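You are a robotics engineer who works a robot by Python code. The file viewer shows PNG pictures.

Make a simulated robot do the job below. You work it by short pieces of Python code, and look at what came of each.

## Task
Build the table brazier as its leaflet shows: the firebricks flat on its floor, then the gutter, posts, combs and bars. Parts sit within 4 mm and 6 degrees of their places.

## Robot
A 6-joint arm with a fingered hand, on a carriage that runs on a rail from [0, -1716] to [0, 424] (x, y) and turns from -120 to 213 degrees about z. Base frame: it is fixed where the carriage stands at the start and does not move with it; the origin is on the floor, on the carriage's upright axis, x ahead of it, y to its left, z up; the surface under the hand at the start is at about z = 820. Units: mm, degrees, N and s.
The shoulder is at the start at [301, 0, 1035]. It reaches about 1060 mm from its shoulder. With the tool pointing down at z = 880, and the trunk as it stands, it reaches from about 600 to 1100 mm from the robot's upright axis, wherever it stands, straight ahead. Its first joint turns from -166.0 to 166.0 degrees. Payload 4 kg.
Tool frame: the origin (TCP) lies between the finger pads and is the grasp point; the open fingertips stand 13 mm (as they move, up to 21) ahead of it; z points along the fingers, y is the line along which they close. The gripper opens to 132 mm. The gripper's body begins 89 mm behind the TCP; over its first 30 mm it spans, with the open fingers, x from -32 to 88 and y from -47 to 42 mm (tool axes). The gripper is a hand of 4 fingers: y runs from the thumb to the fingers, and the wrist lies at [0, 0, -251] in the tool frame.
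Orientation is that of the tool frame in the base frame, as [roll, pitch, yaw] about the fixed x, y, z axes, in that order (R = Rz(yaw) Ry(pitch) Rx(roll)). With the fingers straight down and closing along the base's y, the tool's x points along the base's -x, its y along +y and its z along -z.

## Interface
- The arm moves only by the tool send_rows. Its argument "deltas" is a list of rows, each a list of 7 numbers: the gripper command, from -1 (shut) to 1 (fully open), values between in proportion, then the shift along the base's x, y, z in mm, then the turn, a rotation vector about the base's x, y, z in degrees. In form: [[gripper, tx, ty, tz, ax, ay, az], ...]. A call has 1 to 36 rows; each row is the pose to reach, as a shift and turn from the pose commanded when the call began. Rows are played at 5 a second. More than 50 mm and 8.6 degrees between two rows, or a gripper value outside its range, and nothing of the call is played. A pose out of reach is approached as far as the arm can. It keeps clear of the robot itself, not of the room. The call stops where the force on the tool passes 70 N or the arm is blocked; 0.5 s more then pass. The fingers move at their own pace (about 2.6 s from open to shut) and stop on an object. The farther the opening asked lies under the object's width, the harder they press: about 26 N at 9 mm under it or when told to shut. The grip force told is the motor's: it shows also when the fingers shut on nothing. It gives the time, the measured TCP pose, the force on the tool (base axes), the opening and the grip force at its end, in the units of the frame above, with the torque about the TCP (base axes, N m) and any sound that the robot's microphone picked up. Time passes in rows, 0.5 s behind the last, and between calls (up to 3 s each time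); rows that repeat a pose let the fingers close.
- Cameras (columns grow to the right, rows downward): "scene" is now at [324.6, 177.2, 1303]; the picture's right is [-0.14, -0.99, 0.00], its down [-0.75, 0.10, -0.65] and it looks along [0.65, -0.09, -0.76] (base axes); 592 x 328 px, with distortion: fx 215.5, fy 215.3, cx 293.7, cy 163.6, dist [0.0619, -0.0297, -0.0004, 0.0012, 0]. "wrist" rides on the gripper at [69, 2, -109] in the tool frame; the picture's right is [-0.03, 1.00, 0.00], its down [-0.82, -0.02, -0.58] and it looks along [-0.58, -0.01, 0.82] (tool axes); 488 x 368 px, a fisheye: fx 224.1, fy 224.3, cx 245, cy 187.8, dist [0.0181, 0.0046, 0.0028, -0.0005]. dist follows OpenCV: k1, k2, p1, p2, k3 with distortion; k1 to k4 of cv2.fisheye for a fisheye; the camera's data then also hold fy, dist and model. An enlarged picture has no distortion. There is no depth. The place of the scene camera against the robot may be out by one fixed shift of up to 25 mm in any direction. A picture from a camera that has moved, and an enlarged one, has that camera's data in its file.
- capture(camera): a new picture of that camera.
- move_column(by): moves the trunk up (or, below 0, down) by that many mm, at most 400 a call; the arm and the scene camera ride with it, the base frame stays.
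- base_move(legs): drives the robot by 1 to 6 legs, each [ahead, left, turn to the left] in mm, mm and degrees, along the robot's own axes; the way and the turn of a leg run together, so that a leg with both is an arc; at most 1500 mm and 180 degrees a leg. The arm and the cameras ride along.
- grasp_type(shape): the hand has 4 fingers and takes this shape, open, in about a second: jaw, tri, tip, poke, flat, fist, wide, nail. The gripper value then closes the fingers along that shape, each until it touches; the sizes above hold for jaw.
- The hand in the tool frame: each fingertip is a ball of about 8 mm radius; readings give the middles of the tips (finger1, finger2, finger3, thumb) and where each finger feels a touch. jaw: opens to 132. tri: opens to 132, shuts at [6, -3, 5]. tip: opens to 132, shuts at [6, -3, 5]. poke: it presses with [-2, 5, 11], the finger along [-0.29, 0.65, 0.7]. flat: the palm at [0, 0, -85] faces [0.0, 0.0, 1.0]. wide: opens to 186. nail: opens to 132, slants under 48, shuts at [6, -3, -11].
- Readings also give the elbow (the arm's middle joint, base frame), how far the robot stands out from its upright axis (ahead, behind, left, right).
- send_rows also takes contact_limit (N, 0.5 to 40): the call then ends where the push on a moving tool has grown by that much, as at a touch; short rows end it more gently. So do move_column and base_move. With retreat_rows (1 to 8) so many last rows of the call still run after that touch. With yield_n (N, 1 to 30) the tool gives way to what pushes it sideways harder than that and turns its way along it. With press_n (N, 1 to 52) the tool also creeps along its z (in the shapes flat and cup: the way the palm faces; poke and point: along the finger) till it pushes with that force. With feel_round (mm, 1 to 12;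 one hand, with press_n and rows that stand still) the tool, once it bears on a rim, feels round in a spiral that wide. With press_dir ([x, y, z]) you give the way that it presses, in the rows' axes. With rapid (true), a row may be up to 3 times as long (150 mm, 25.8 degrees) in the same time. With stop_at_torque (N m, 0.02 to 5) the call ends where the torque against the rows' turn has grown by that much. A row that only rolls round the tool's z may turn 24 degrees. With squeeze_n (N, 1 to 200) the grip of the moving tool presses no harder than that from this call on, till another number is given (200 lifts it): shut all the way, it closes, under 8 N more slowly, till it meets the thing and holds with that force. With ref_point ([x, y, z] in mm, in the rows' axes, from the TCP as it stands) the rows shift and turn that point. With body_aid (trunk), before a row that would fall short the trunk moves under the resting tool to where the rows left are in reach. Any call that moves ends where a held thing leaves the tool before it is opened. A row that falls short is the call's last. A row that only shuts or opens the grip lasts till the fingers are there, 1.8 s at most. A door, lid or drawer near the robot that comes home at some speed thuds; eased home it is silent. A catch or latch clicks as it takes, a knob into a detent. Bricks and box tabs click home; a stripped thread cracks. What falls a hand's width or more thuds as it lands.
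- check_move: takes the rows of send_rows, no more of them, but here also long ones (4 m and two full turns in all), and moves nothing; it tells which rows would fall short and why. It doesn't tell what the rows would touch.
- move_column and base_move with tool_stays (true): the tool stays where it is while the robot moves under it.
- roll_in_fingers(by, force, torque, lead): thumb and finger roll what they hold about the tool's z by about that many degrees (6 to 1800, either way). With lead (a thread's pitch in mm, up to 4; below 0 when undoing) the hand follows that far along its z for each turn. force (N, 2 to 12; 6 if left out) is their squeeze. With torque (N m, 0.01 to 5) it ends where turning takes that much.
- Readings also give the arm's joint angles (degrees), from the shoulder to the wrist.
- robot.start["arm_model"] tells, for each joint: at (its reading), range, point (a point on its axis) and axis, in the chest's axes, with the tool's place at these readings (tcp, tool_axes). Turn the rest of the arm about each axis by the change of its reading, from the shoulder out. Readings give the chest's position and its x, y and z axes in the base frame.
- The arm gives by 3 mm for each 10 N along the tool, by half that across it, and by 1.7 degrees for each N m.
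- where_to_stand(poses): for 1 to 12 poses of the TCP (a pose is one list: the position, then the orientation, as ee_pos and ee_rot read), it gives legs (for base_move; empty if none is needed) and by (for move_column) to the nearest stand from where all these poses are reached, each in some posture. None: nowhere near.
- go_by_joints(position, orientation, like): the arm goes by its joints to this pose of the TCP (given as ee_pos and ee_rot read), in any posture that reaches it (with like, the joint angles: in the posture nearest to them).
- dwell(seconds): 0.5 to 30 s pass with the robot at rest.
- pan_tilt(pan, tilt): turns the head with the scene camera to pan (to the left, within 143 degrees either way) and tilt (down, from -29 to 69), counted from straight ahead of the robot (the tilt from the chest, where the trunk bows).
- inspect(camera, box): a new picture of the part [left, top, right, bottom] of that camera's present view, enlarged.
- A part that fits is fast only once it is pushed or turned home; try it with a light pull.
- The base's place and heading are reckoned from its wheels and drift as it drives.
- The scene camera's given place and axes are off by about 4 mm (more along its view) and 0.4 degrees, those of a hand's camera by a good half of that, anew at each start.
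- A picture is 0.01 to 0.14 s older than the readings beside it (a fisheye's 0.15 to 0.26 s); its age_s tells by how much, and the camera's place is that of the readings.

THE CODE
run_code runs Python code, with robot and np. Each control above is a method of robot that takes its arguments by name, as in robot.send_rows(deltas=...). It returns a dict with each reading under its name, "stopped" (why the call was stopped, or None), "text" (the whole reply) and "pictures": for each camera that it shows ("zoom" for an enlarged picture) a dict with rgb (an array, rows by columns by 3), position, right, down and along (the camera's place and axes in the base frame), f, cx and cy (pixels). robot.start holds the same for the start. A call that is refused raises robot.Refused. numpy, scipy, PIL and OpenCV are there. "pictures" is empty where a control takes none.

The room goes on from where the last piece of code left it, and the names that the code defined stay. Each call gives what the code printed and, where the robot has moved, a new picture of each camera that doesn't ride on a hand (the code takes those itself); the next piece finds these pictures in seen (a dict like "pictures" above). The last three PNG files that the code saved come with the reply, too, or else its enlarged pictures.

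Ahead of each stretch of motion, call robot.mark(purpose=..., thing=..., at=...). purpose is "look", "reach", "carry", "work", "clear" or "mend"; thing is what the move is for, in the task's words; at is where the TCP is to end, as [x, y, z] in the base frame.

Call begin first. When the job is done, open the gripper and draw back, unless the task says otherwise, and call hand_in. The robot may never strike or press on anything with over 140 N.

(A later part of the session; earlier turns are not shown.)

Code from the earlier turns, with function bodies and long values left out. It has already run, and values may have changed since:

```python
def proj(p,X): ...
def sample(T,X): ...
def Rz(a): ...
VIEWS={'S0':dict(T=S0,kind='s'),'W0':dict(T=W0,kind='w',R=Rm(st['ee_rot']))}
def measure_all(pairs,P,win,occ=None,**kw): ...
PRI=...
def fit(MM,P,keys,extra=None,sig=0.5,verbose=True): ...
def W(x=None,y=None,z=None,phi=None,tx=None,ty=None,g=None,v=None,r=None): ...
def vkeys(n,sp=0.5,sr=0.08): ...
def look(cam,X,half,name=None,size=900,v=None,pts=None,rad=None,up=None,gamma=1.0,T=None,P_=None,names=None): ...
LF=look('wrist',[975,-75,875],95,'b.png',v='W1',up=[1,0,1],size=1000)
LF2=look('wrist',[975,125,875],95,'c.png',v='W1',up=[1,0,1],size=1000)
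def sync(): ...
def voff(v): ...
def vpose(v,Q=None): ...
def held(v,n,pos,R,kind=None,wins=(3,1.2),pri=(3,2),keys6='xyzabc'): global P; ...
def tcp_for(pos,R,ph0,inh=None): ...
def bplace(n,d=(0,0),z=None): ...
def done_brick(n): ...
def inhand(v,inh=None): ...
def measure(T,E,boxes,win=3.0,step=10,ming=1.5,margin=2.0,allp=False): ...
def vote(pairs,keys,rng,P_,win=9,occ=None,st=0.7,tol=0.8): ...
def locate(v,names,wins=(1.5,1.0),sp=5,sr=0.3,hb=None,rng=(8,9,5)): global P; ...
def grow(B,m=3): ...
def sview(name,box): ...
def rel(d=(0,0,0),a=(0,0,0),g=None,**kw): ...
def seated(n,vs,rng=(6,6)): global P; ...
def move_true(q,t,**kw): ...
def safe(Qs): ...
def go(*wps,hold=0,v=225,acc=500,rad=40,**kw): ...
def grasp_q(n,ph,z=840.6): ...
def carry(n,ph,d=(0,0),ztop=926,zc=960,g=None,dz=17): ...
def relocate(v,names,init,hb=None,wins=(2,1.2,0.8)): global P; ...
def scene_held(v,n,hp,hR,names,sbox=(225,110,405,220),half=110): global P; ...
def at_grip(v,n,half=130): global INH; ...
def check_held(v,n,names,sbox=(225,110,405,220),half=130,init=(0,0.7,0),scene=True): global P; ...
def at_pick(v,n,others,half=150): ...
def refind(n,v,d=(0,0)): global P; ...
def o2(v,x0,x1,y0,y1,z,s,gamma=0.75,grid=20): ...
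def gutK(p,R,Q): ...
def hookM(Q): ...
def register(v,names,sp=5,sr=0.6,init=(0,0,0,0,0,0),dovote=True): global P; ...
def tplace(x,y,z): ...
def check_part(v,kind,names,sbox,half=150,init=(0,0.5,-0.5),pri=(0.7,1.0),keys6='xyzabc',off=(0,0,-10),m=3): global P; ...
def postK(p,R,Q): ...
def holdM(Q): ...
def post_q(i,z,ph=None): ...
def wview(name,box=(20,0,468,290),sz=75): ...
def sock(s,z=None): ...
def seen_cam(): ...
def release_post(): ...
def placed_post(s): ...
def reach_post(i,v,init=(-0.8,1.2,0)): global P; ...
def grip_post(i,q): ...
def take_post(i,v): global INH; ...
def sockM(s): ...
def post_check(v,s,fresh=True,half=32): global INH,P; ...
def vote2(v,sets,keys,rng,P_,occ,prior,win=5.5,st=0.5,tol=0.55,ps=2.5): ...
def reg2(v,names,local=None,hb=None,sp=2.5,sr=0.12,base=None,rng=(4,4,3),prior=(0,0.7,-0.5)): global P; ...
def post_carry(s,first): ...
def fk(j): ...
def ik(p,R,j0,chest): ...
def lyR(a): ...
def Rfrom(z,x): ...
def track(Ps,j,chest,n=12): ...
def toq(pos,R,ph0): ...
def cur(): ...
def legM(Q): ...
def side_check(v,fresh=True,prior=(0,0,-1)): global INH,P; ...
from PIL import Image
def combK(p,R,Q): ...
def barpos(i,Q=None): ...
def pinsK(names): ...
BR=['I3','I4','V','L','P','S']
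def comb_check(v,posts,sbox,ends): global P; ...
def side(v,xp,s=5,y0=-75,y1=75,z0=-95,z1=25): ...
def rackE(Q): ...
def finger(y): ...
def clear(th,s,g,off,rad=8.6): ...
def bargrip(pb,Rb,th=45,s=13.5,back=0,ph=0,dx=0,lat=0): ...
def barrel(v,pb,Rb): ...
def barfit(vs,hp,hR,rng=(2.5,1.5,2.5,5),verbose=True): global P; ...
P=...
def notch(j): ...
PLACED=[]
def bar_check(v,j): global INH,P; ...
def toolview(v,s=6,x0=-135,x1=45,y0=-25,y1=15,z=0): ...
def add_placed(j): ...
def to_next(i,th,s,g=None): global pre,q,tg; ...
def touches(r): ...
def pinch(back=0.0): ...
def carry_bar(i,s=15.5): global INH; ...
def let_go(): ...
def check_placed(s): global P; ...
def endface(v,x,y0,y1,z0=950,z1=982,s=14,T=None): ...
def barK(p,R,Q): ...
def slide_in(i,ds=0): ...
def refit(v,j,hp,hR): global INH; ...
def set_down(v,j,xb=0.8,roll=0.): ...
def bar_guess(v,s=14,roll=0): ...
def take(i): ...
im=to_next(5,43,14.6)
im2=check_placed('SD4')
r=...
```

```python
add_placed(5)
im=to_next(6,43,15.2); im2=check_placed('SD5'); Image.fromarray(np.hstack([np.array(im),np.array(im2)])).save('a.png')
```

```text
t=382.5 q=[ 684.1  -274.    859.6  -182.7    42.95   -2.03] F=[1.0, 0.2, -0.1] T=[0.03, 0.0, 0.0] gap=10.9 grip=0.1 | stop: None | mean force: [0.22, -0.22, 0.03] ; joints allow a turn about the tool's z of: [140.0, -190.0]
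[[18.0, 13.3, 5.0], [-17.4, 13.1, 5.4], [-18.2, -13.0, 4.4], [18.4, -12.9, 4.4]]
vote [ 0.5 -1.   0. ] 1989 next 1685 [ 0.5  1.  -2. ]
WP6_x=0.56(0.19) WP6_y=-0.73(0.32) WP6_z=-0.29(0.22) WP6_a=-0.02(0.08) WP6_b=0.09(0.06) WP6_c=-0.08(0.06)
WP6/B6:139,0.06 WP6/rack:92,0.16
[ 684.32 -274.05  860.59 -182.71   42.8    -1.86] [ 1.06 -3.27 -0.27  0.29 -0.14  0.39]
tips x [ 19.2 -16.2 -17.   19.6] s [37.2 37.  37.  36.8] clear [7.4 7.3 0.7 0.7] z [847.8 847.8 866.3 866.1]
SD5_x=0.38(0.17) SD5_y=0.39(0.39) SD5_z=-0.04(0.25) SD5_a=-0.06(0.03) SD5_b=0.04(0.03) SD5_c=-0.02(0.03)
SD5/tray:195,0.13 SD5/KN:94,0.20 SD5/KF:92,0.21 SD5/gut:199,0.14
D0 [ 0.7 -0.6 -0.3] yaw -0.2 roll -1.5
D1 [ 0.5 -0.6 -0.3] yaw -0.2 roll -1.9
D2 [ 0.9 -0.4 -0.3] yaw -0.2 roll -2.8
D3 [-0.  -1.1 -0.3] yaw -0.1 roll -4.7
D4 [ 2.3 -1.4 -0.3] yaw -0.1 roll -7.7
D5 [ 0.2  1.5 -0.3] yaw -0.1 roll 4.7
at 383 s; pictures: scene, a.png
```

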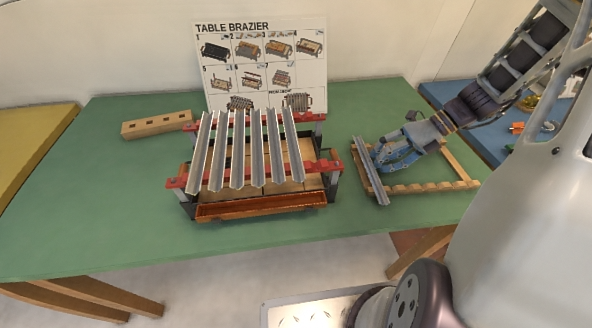

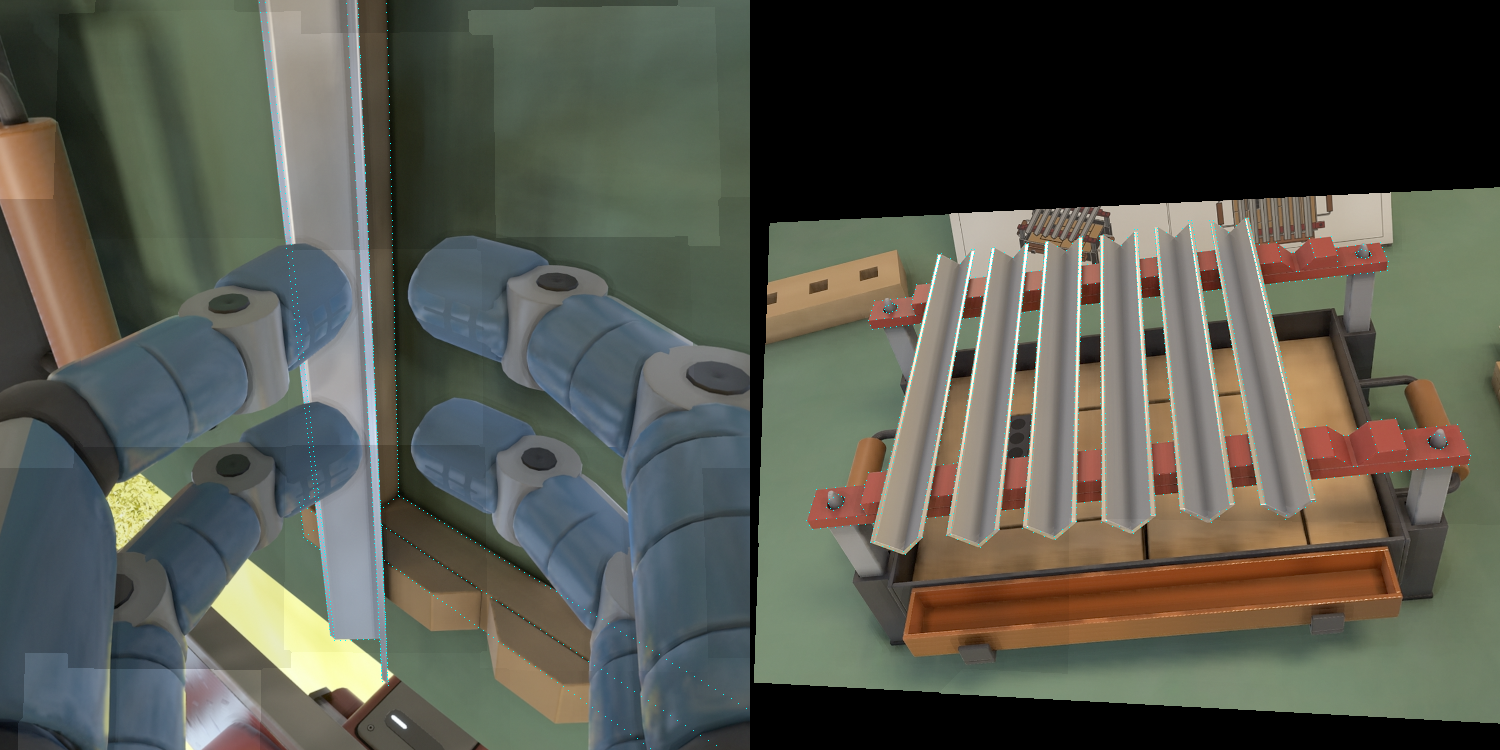

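```python
res=take(6)
```

```text
t=383.8 q=[ 684.5  -256.    846.5  -183.24   42.74   -2.31] F=[-0.1, -0.4, 0.3] T=[0.03, 0.04, 0.03] gap=10.9 grip=0.0 | stop: None | joints allow a turn about the tool's z of: [150.0, -190.0]
[[18.0, 13.3, 5.0], [-17.4, 13.1, 5.4], [-18.2, -13.0, 4.4], [18.4, -12.9, 4.4]]
t=385.2 q=[ 684.4  -255.9   846.4  -183.2    42.93   -2.4 ] F=[0.3, 0.2, 0.1] T=[-0.03, 0.0, 0.01] gap=0.2 grip=12.0 | stop: None | mean force: [0.14, -0.07, -0.12] ; touch: [[18.4, 1.2, 4.9], [-17.4, 0.7, 4.9], [-18.2, -1.6, 2.9], [18.0, -1.1, 4.5]] ; joints allow a turn about the tool's z of: [150.0, -190.0]
[[18.0, 5.2, 5.4], [-17.7, 5.9, 5.1], [-17.7, -6.4, 3.8], [18.1, -5.8, 4.7]]
inh [-0.29  0.82 20.8 ]
[ 689.86  -79.21  992.19 -180.     45.01   -0.  ]
t=389.1 q=[ 689.8   -80.8   991.3  -179.92   45.4    -0.16] F=[-0.1, 0.2, -0.6] T=[-0.01, -0.02, 0.02] gap=0.2 grip=12.0 | stop: None | mean force: [0.04, 0.21, -1.3] ; touch: [[18.1, 1.3, 4.7], [-17.7, 1.8, 5.1], [-18.8, -0.2, 4.2], [17.6, -1.3, 5.2]] ; joints allow a turn about the tool's z of: [130.0, -210.0]
[[18.9, 7.3, 5.4], [-17.7, 5.9, 5.1], [-17.7, -6.4, 3.8], [18.1, -5.8, 4.7]]
vote [-0.5 -0.5 -1. ] 5416 next 5000 [ 2.  -0.5 -1. ]
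WC6_x=-0.45(0.27) WC6_y=-0.95(0.11) WC6_z=-1.23(0.14) WC6_a=0.12(0.03) WC6_b=0.09(0.04) WC6_c=0.04(0.06)
WC6/tray:31,0.11 WC6/KN:15,0.26 WC6/I3:9,0.29 WC6/I4:2,0.79 WC6/L:7,0.22 WC6/P:19,0.16 WC6/S:8,0.20 WC6/D0:113,0.14 WC6/D1:101,0.06 WC6/D2:94,0.26 WC6/D3:92,0.21 WC6/D4:72,0.25 WC6/D5:29,0.30
hx=-0.01(0.88) hy=-0.93(0.48) hz=0.56(0.39) ha=0.59(0.29) hb=0.19(0.21) hc=-0.40(0.24)
WC6/h:126,0.07
wrist: [688.6  -67.81 975.15] [ 1.04  0.26 -0.3 ]
SWC6_x=0.38(0.17) SWC6_y=0.37(0.23) SWC6_z=-0.18(0.21) SWC6_a=-0.05(0.03) SWC6_b=0.02(0.03) SWC6_c=-0.02(0.01)
SWC6/tray:136,0.13 SWC6/KN:66,0.21 SWC6/KF:50,0.19 SWC6/gut:199,0.13 SWC6/D0:152,0.26 SWC6/D1:151,0.28 SWC6/D2:152,0.30 SWC6/D3:152,0.25 SWC6/D4:151,0.22 SWC6/D5:152,0.25
hx=1.05(0.23) hy=-0.62(0.11) hz=0.53(0.09) ha=-0.01(0.27) hb=-0.00(0.06) hc=-0.01(0.05)
WC6/h:125,0.07 SWC6/h:77,0.05
both: [689.65 -68.43 975.68] [ 1.03  0.26 -0.31] off [ 0.07 -3.35 16.77]
inh [ 0.75  1.14 18.93]
tips x [ 18.2 -18.4 -18.5  17.3] s [13.5 13.9 15.1 14.1] clear [-2.1 -3.2 -2.6 -3. ] z [980.8 982.  991.7 990.6]
barfit [(188, [-0.0, -0.0, -0.0, -0.1, 0.0, 0.0]), (187, [-0.0, 0.0, -0.1, 0.0, 0.0, 0.1])]
hx=-0.00(0.23) hy=0.01(0.11) hz=0.02(0.08) ha=0.06(0.28) hb=-0.01(0.06) hc=-0.01(0.05)
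WC6/h:126,0.07 SWC6/h:78,0.04
refit: [689.68 -68.43 975.68] [ 1.02  0.25 -0.31] off [ 0.1  -3.35 16.77]
inh [ 0.78  1.14 18.93]
tips x [ 18.2 -18.4 -18.5  17.3] s [13.5 13.9 15.1 14.1] clear [-2.1 -3.2 -2.6 -3. ] z [980.8 982.  991.7 990.6]
at 389 s; pictures: scene, a.png
```

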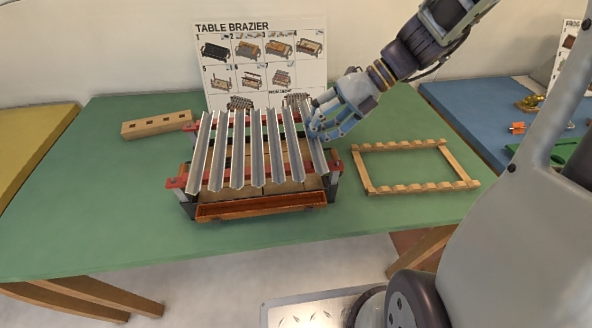

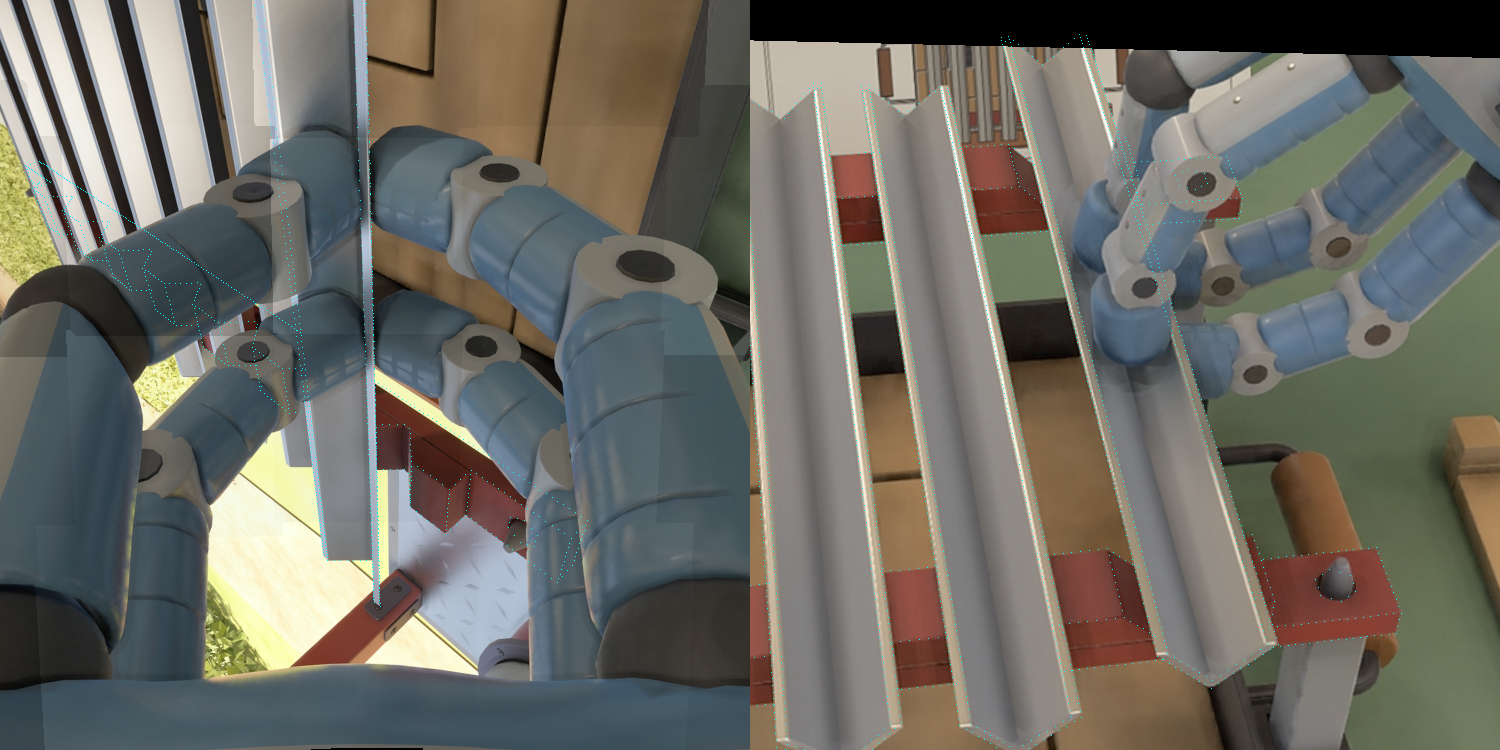

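```python
r=set_down('WC6',6,0.2,0.5)
look('scene',[590,-50,962],55,'a.png',v='SWC6',size=700,gamma=0.7,up=(0,0,1))
if r['ee_pos'][2]<977: r=let_go()
```

```text
[ 0.1   3.78 -8.66  0.42 -0.51  0.05]
t=390.8 q=[ 687.5   -75.5   975.4  -179.69   44.8    -0.32] F=[0.7, -0.5, -0.3] T=[0.01, 0.05, 0.04] gap=0.2 grip=12.0 | stop: stopped in row 4: the force on the tool changed by as much as was asked; the commanded pose now lies on the row's line, as far along as the tool got | touch: [[17.9, 0.7, 5.5], [-18.1, 1.5, 5.3], [-17.8, -0.8, 3.5], [17.8, -0.1, 5.5]] ; joints allow a turn about the tool's z of: [130.0, -210.0] ; stopped in row 4: the force on the tool changed by as much as was asked; the commanded pose now lies on the row's line, as far along as the tool got
t=392.3 q=[ 687.6   -75.5   975.4  -179.69   44.9    -0.31] F=[-0.3, 0.0, 0.1] T=[0.02, -0.04, -0.02] gap=11.4 grip=0.0 | stop: None | mean force: [0.03, -0.56, 0.12] ; joints allow a turn about the tool's z of: [130.0, -210.0]
[[18.5, 13.9, 4.4], [-17.8, 13.1, 5.1], [-17.8, -14.6, 4.8], [17.1, -14.3, 5.2]]
at 392 s; pictures: scene, a.png
```

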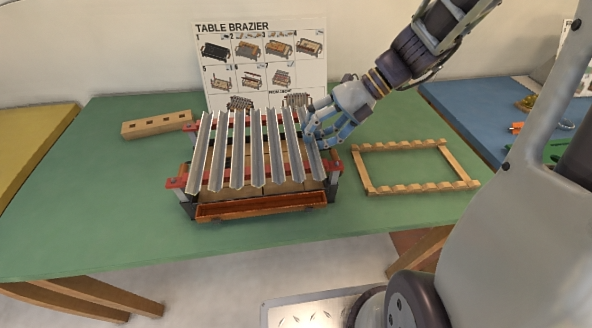

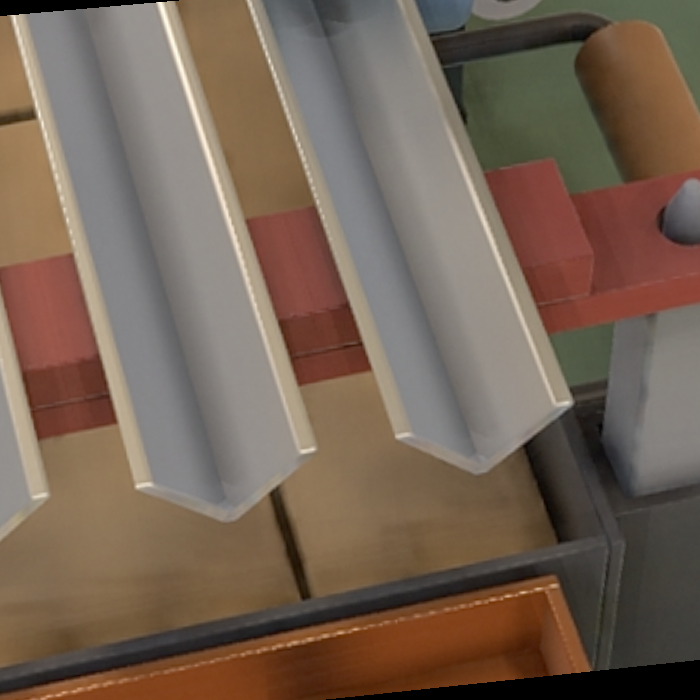

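```python
sview('SD6a',(175,150,345,204)); vkeys('SD6a')
for a in 'xyzabc': P['SD6a_'+a]=P['SWC6_'+a]
Image.fromarray(o2('SD6a',550,585,-85,195,973,5.5,grid=5)).save('a.png')
Image.fromarray(np.vstack([endface('SD6a',564.6,35,195,z0=955,z1=980,s=9.6),endface('SD6a',564.6,-85,75,z0=955,z1=980,s=9.6)])).save('b.png')
```

```text
at 392 s; pictures: a.png, b.png
```

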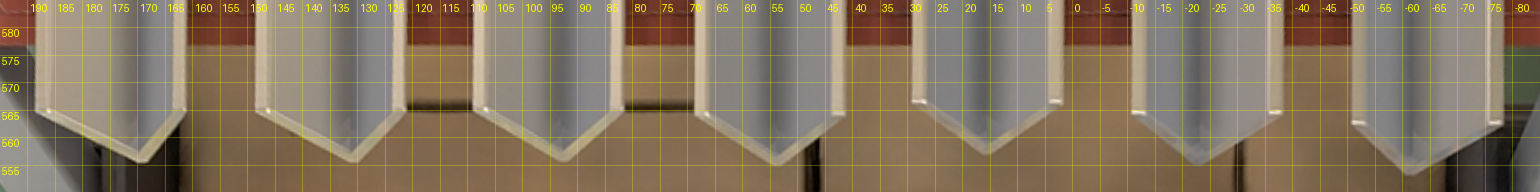

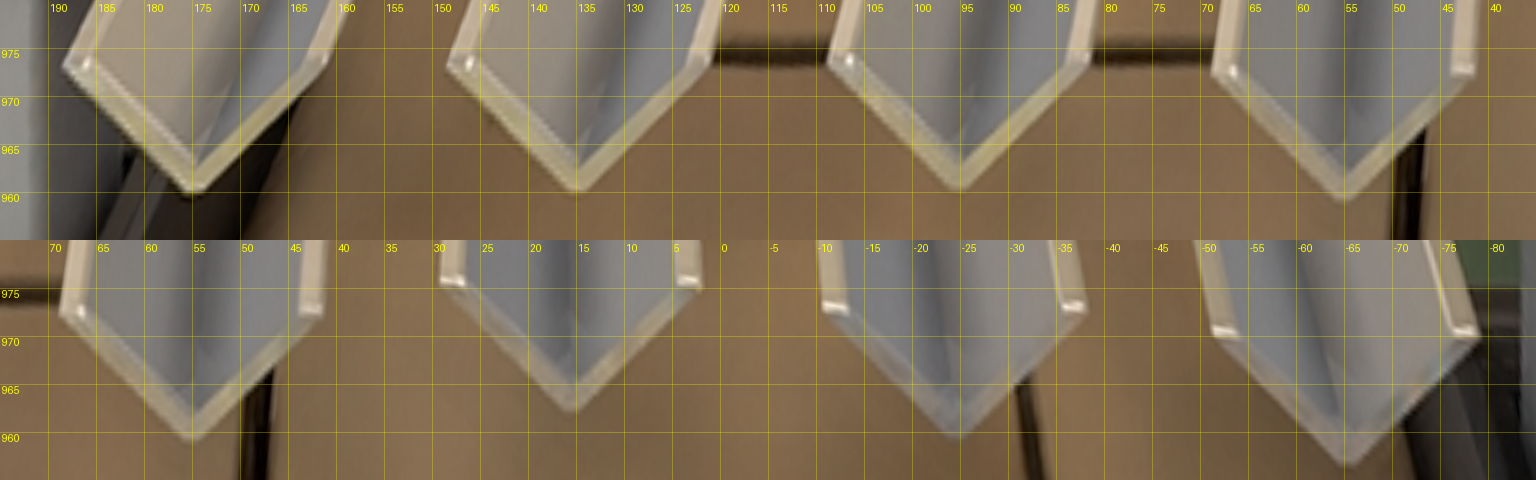

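```python
ims=[]
for b in ([268,88,328,121],[200,62,320,128]):
    z=robot.inspect(camera='scene',box=b); ims.append(np.array(Image.fromarray(z['pictures']['zoom']['rgb']).resize((1184,656),Image.LANCZOS)))
Image.fromarray(np.vstack(ims)).save('a.png')
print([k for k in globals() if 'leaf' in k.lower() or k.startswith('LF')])
import os; print(sorted([f for f in os.listdir('.') if not f[0].isdigit()])[:80])
```

```text
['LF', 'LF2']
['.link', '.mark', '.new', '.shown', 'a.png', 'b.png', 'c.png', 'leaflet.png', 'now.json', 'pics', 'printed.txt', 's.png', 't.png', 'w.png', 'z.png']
at 392 s; pictures: a.png
```

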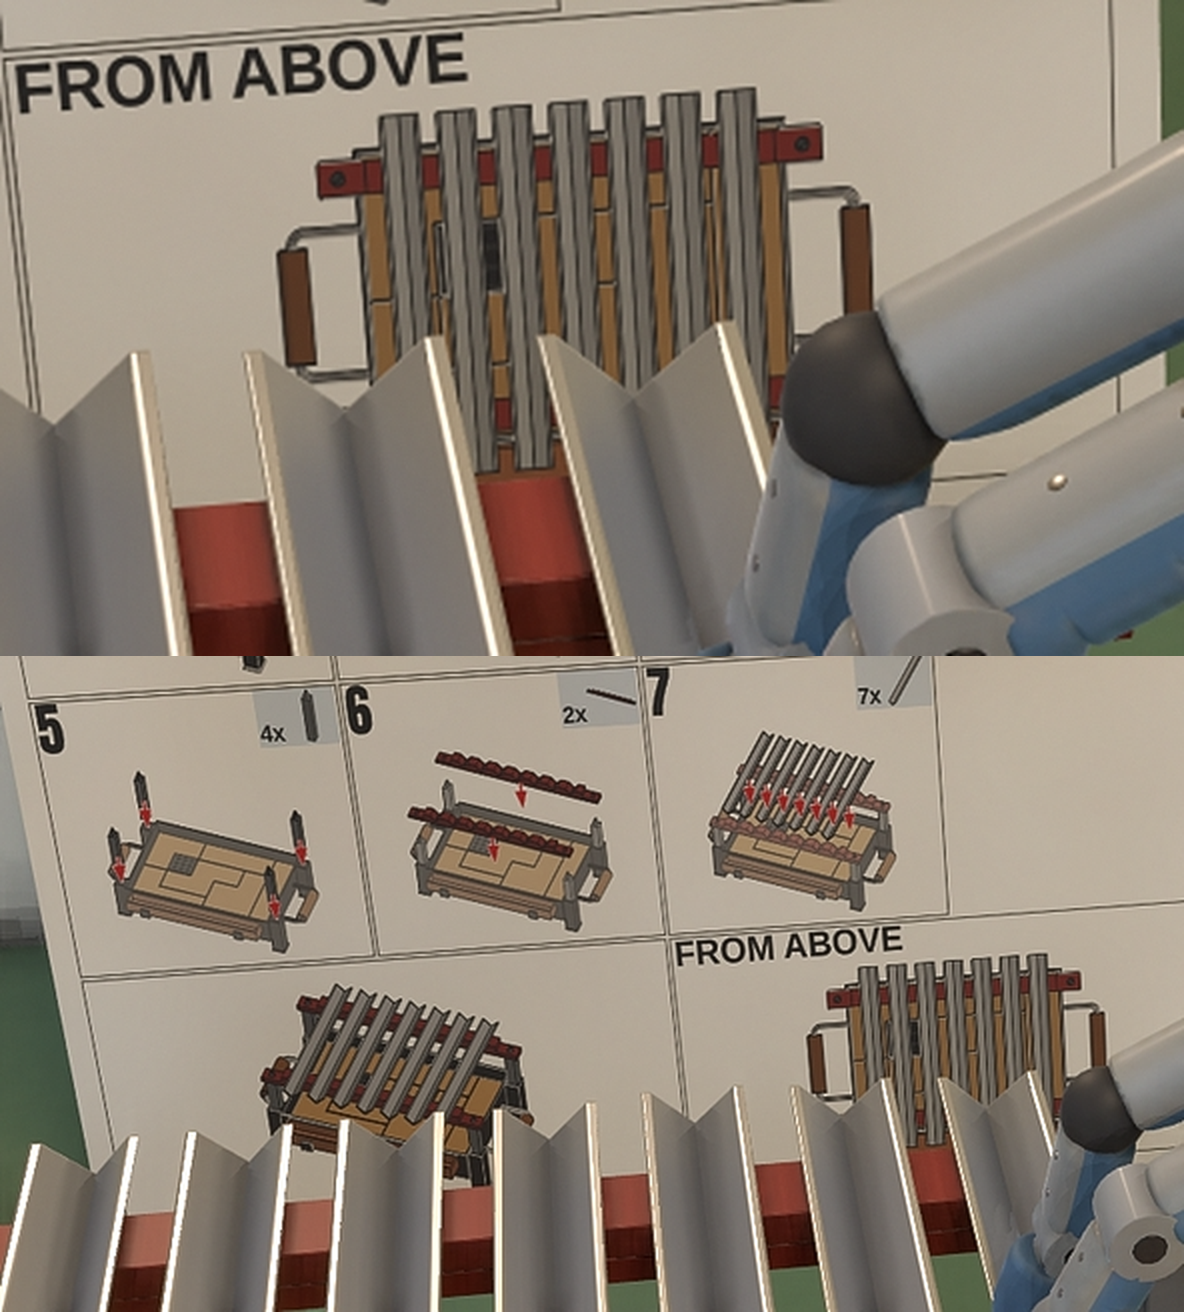

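```python
L=Image.open('leaflet.png'); print(L.size); w_,h_=L.size
L.crop((int(w_*0.5),int(h_*0.62),w_,h_)).resize((int(w_*0.5*2),int(h_*0.38*2)),Image.LANCZOS).save('a.png')
```

```text
(592, 328)
at 392 s; pictures: a.png
```

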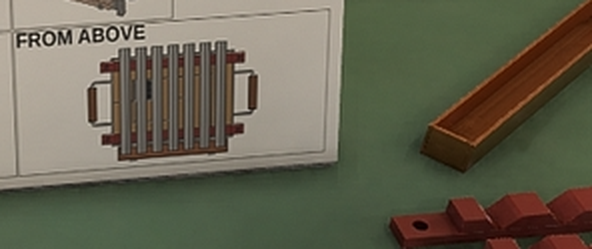

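```python
for n in('LF','LF2'):
    x=globals()[n]; print(n,type(x),len(x) if hasattr(x,'__len__') else '', (x[0].keys() if isinstance(x,list) and isinstance(x[0],dict) else getattr(x,'shape',None)))
def leafview(T,name):
    # leaflet leans back: foot at x=962, z=820
    best=None
    c=T[0]['position']; lean=np.radians(20); up=np.array([np.sin(lean),0,np.cos(lean)])
    ys=np.arange(10,-200,-0.16); hs=np.arange(140,0,-0.16); Y,H=np.meshgrid(ys,hs)
    X=np.array([962,0,820])+Y.reshape(-1,1)*[0,1,0]+H.reshape(-1,1)*up
    Image.fromarray(sample(T,X).reshape(Y.shape+(3,)).astype(np.uint8)).save(name)
for n,f in(('LF','a.png'),('LF2','b.png')):
    x=globals()[n]
    if isinstance(x,list) and isinstance(x[0],dict): leafview(x,f)
```

```text
LF <class 'dict'> 10 None
LF2 <class 'dict'> 10 None
at 392 s; pictures: none, as the robot has not moved
```

```python
print(LF.keys(), LF['rgb'].shape, LF2['rgb'].shape, LF['f'], LF2['f'])
lean=np.radians(20); up=np.array([np.sin(lean),0,np.cos(lean)]); X0=np.array([962,-95,820])+60*up
c=[]
for k,V in VIEWS.items():
    for i,t in enumerate(V['T']):
        d=(X0-t['position'])@t['along']
        if d<10: continue
        uv=proj(t,[X0])[0]; h,w_=t['rgb'].shape[:2]
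        if 0<uv[0]<w_ and 0<uv[1]<h: c.append((round(t['f']/d,1),k))
print(sorted(set(c),reverse=True)[:25])
Image.fromarray(np.vstack([LF['rgb'],LF2['rgb']])).save('a.png') if LF['rgb'].shape[1]==LF2['rgb'].shape[1] else None
```

```text
dict_keys(['position', 'right', 'down', 'along', 'f', 'cx', 'cy', 'rgb', 'I', 'T']) (1000, 1000, 3) (1000, 1000, 3) 2331.472861044953 2292.723832102316
[(np.float64(3.9), 'W4'), (np.float64(3.5), 'W6'), (np.float64(3.3), 'W5'), (np.float64(3.3), 'W40'), (np.float64(3.2), 'W85'), (np.float64(3.2), 'W12'), (np.float64(3.1), 'W53'), (np.float64(3.1), 'W1'), (np.float64(3.0), 'W52'), (np.float64(3.0), 'W41'), (np.float64(2.9), 'W65'), (np.float64(2.9), 'W40'), (np.float64(2.9), 'W1'), (np.float64(2.4), 'W61'), (np.float64(2.4), 'W41'), (np.float64(2.4), 'W39'), (np.float64(2.4), 'W0'), (np.float64(2.3), 'W38'), (np.float64(2.2), 'W76'), (np.float64(2.1), 'W76'), (np.float64(2.1), 'W40'), (np.float64(2.0), 'W65'), (np.float64(2.0), 'W64'), (np.float64(1.8), 'W40'), (np.float64(1.7), 'W69')]
at 392 s; pictures: a.png
```

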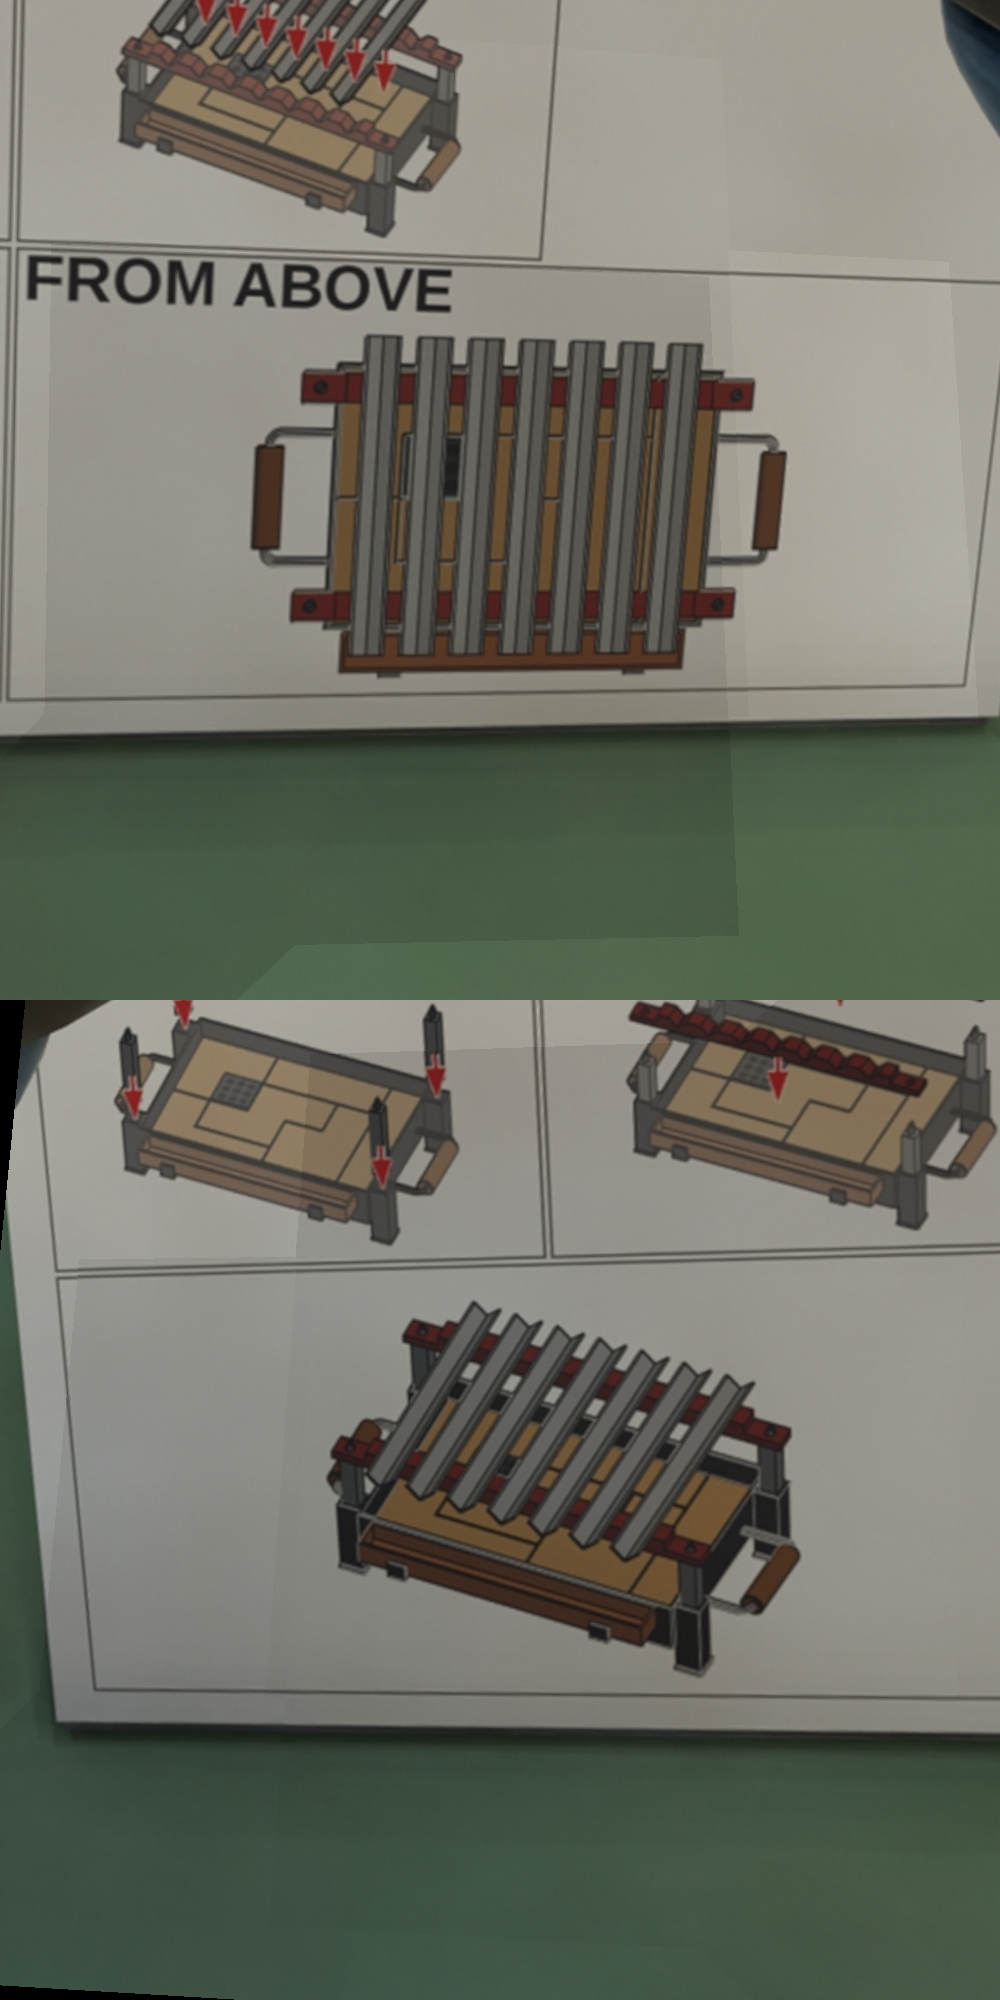

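```python
add_placed(6)
robot.mark(purpose='clear',thing='bar',at=[685,-225,1110])
r=go(rel((0,-22,22),v=70,g=11,r=10),W(685,-225,1110,-180,25,0,g=132),v=110,hold=3); print(r['fingertips'])
sview('SF',(150,95,360,235)); reg2('SF',['tray','KN','KF','gut'],sp=1.0,sr=0.08,base='S91',rng=None)
for n in PLACED: P[n+'r']=0.; P[n+'y']=float(notch(int(n[1]))[1]); PRI[n+'z']=(notch(0)[2]-0.3,0.25)
for win in(2.5,1.5,0.9):
    M=measure_all([('SF',n) for n in PLACED+['KN','KF']],P,win,occ=PLACED+['KN','KF'],step=8,margin=1); P=fit(M,P,[n+a for n in PLACED for a in 'xyza']+[n+a for n in('KN','KF') for a in 'xya'],verbose=False)
for n in PLACED: print(n,np.round(np.array([P[n+a] for a in 'xyz'])-notch(int(n[1])),1),'yaw',round(P[n+'a'],1))
for n,s in(('KN',-85),('KF',85)): print(n,np.round(np.array([P[n+'x'],P[n+'y']])-tplace(s,0,0)[:2],1),round(P[n+'a'],1))
look('scene',[680,55,920],250,'a.png',v='SF',T=VIEWS['SF']['T'],gamma=0.8,size=1100)
look('scene',[680,55,920],250,'b.png',v='SF',T=VIEWS['SF']['T'],names=['tray','gut','KN','KF','NR','NL','FR','FL']+BR+PLACED,gamma=0.8,size=1300);
```

```text
t=395.6 q=[ 687.7  -225.6  1111.6  -180.04   25.1     0.19] F=[0.3, 0.1, 0.9] T=[0.0, 0.01, 0.02] gap=101.1 grip=0.0 | stop: None | mean force: [-0.22, -0.06, -0.23] ; joints allow a turn about the tool's z of: [110.0, -230.0]
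[[18.6, 61.7, 6.0], [-18.3, 61.1, 5.9], [-18.0, -60.8, 6.4], [18.8, -61.7, 5.0]]
SF_x=0.41(0.19) SF_y=0.44(0.45) SF_z=-0.15(0.27) SF_a=-0.07(0.04) SF_b=0.03(0.03) SF_c=-0.01(0.03)
SF/tray:150,0.13 SF/KN:77,0.20 SF/KF:77,0.21 SF/gut:199,0.15
D0 [ 0.7 -0.4 -0.4] yaw -0.2
D1 [ 0.7 -0.3 -0.4] yaw -0.2
D2 [ 1.   0.1 -0.4] yaw -0.1
D3 [-0.  -0.  -0.4] yaw -0.1
D4 [ 2.2  0.3 -0.4] yaw -0.1
D5 [ 0.4  0.2 -0.4] yaw -0.1
D6 [-1.5 -0.  -0.3] yaw -0.1
KN [-0.1  0.2] 0.0
KF [0.5 0.3] -0.3
at 396 s; pictures: scene, a.png, b.png
```

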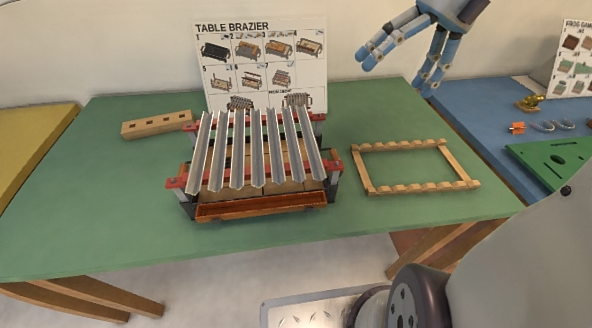

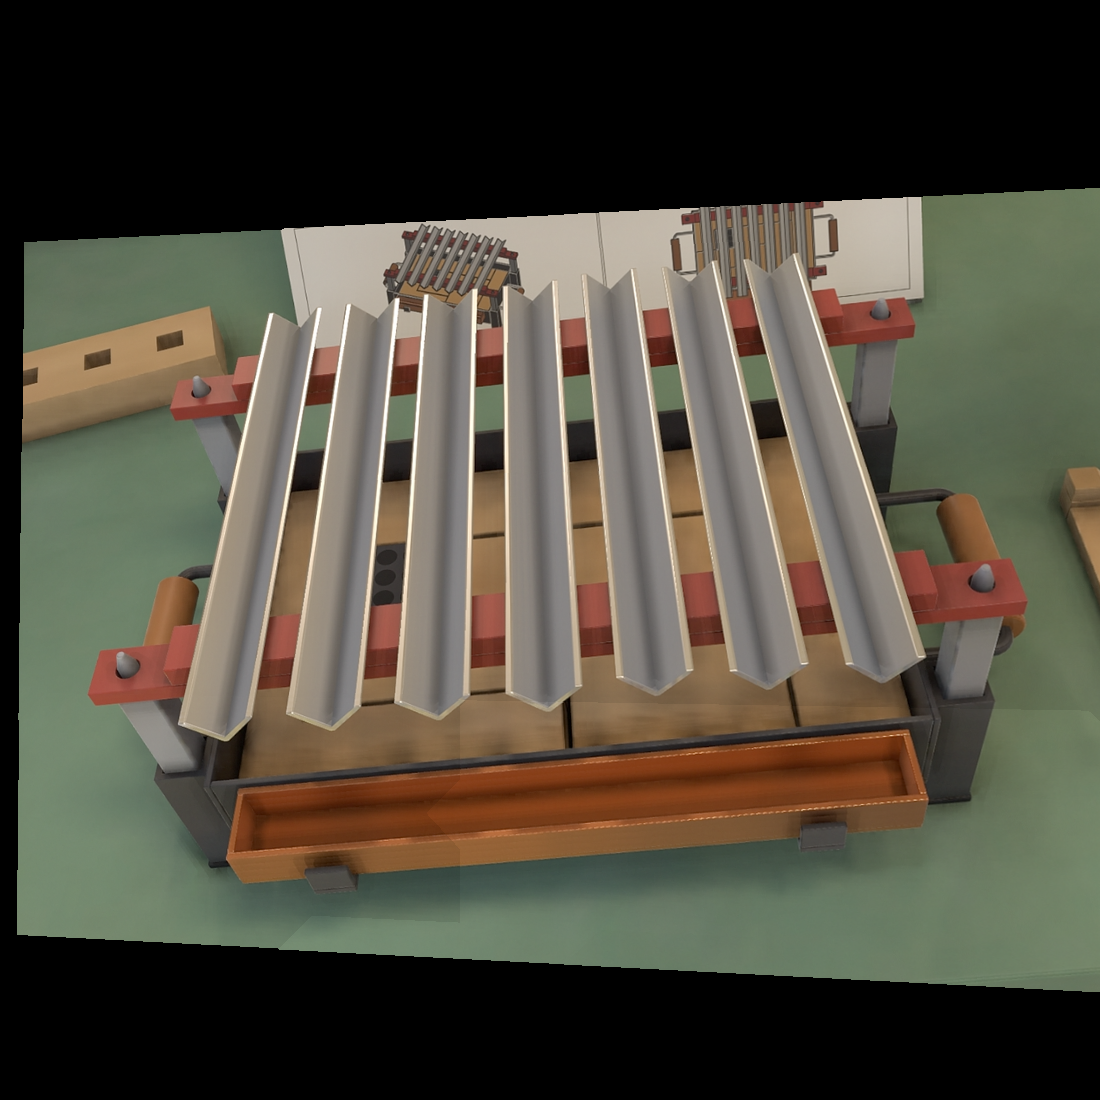

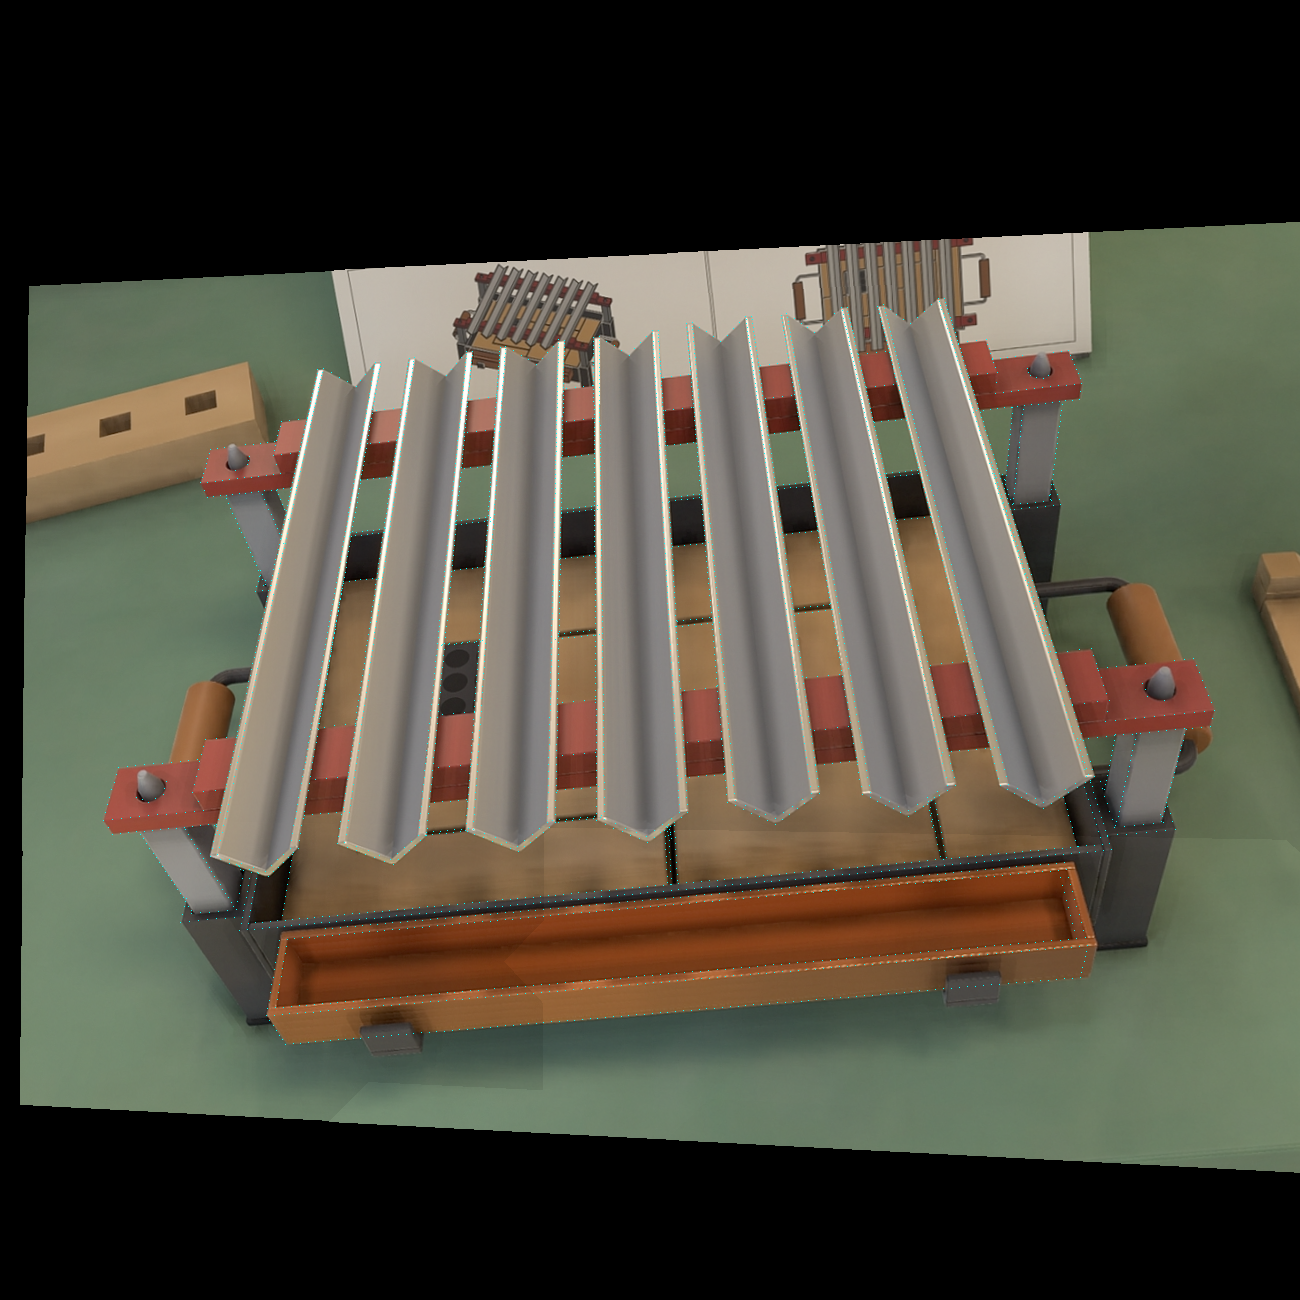

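Request:
hand_in()

```text
Handed in.
```

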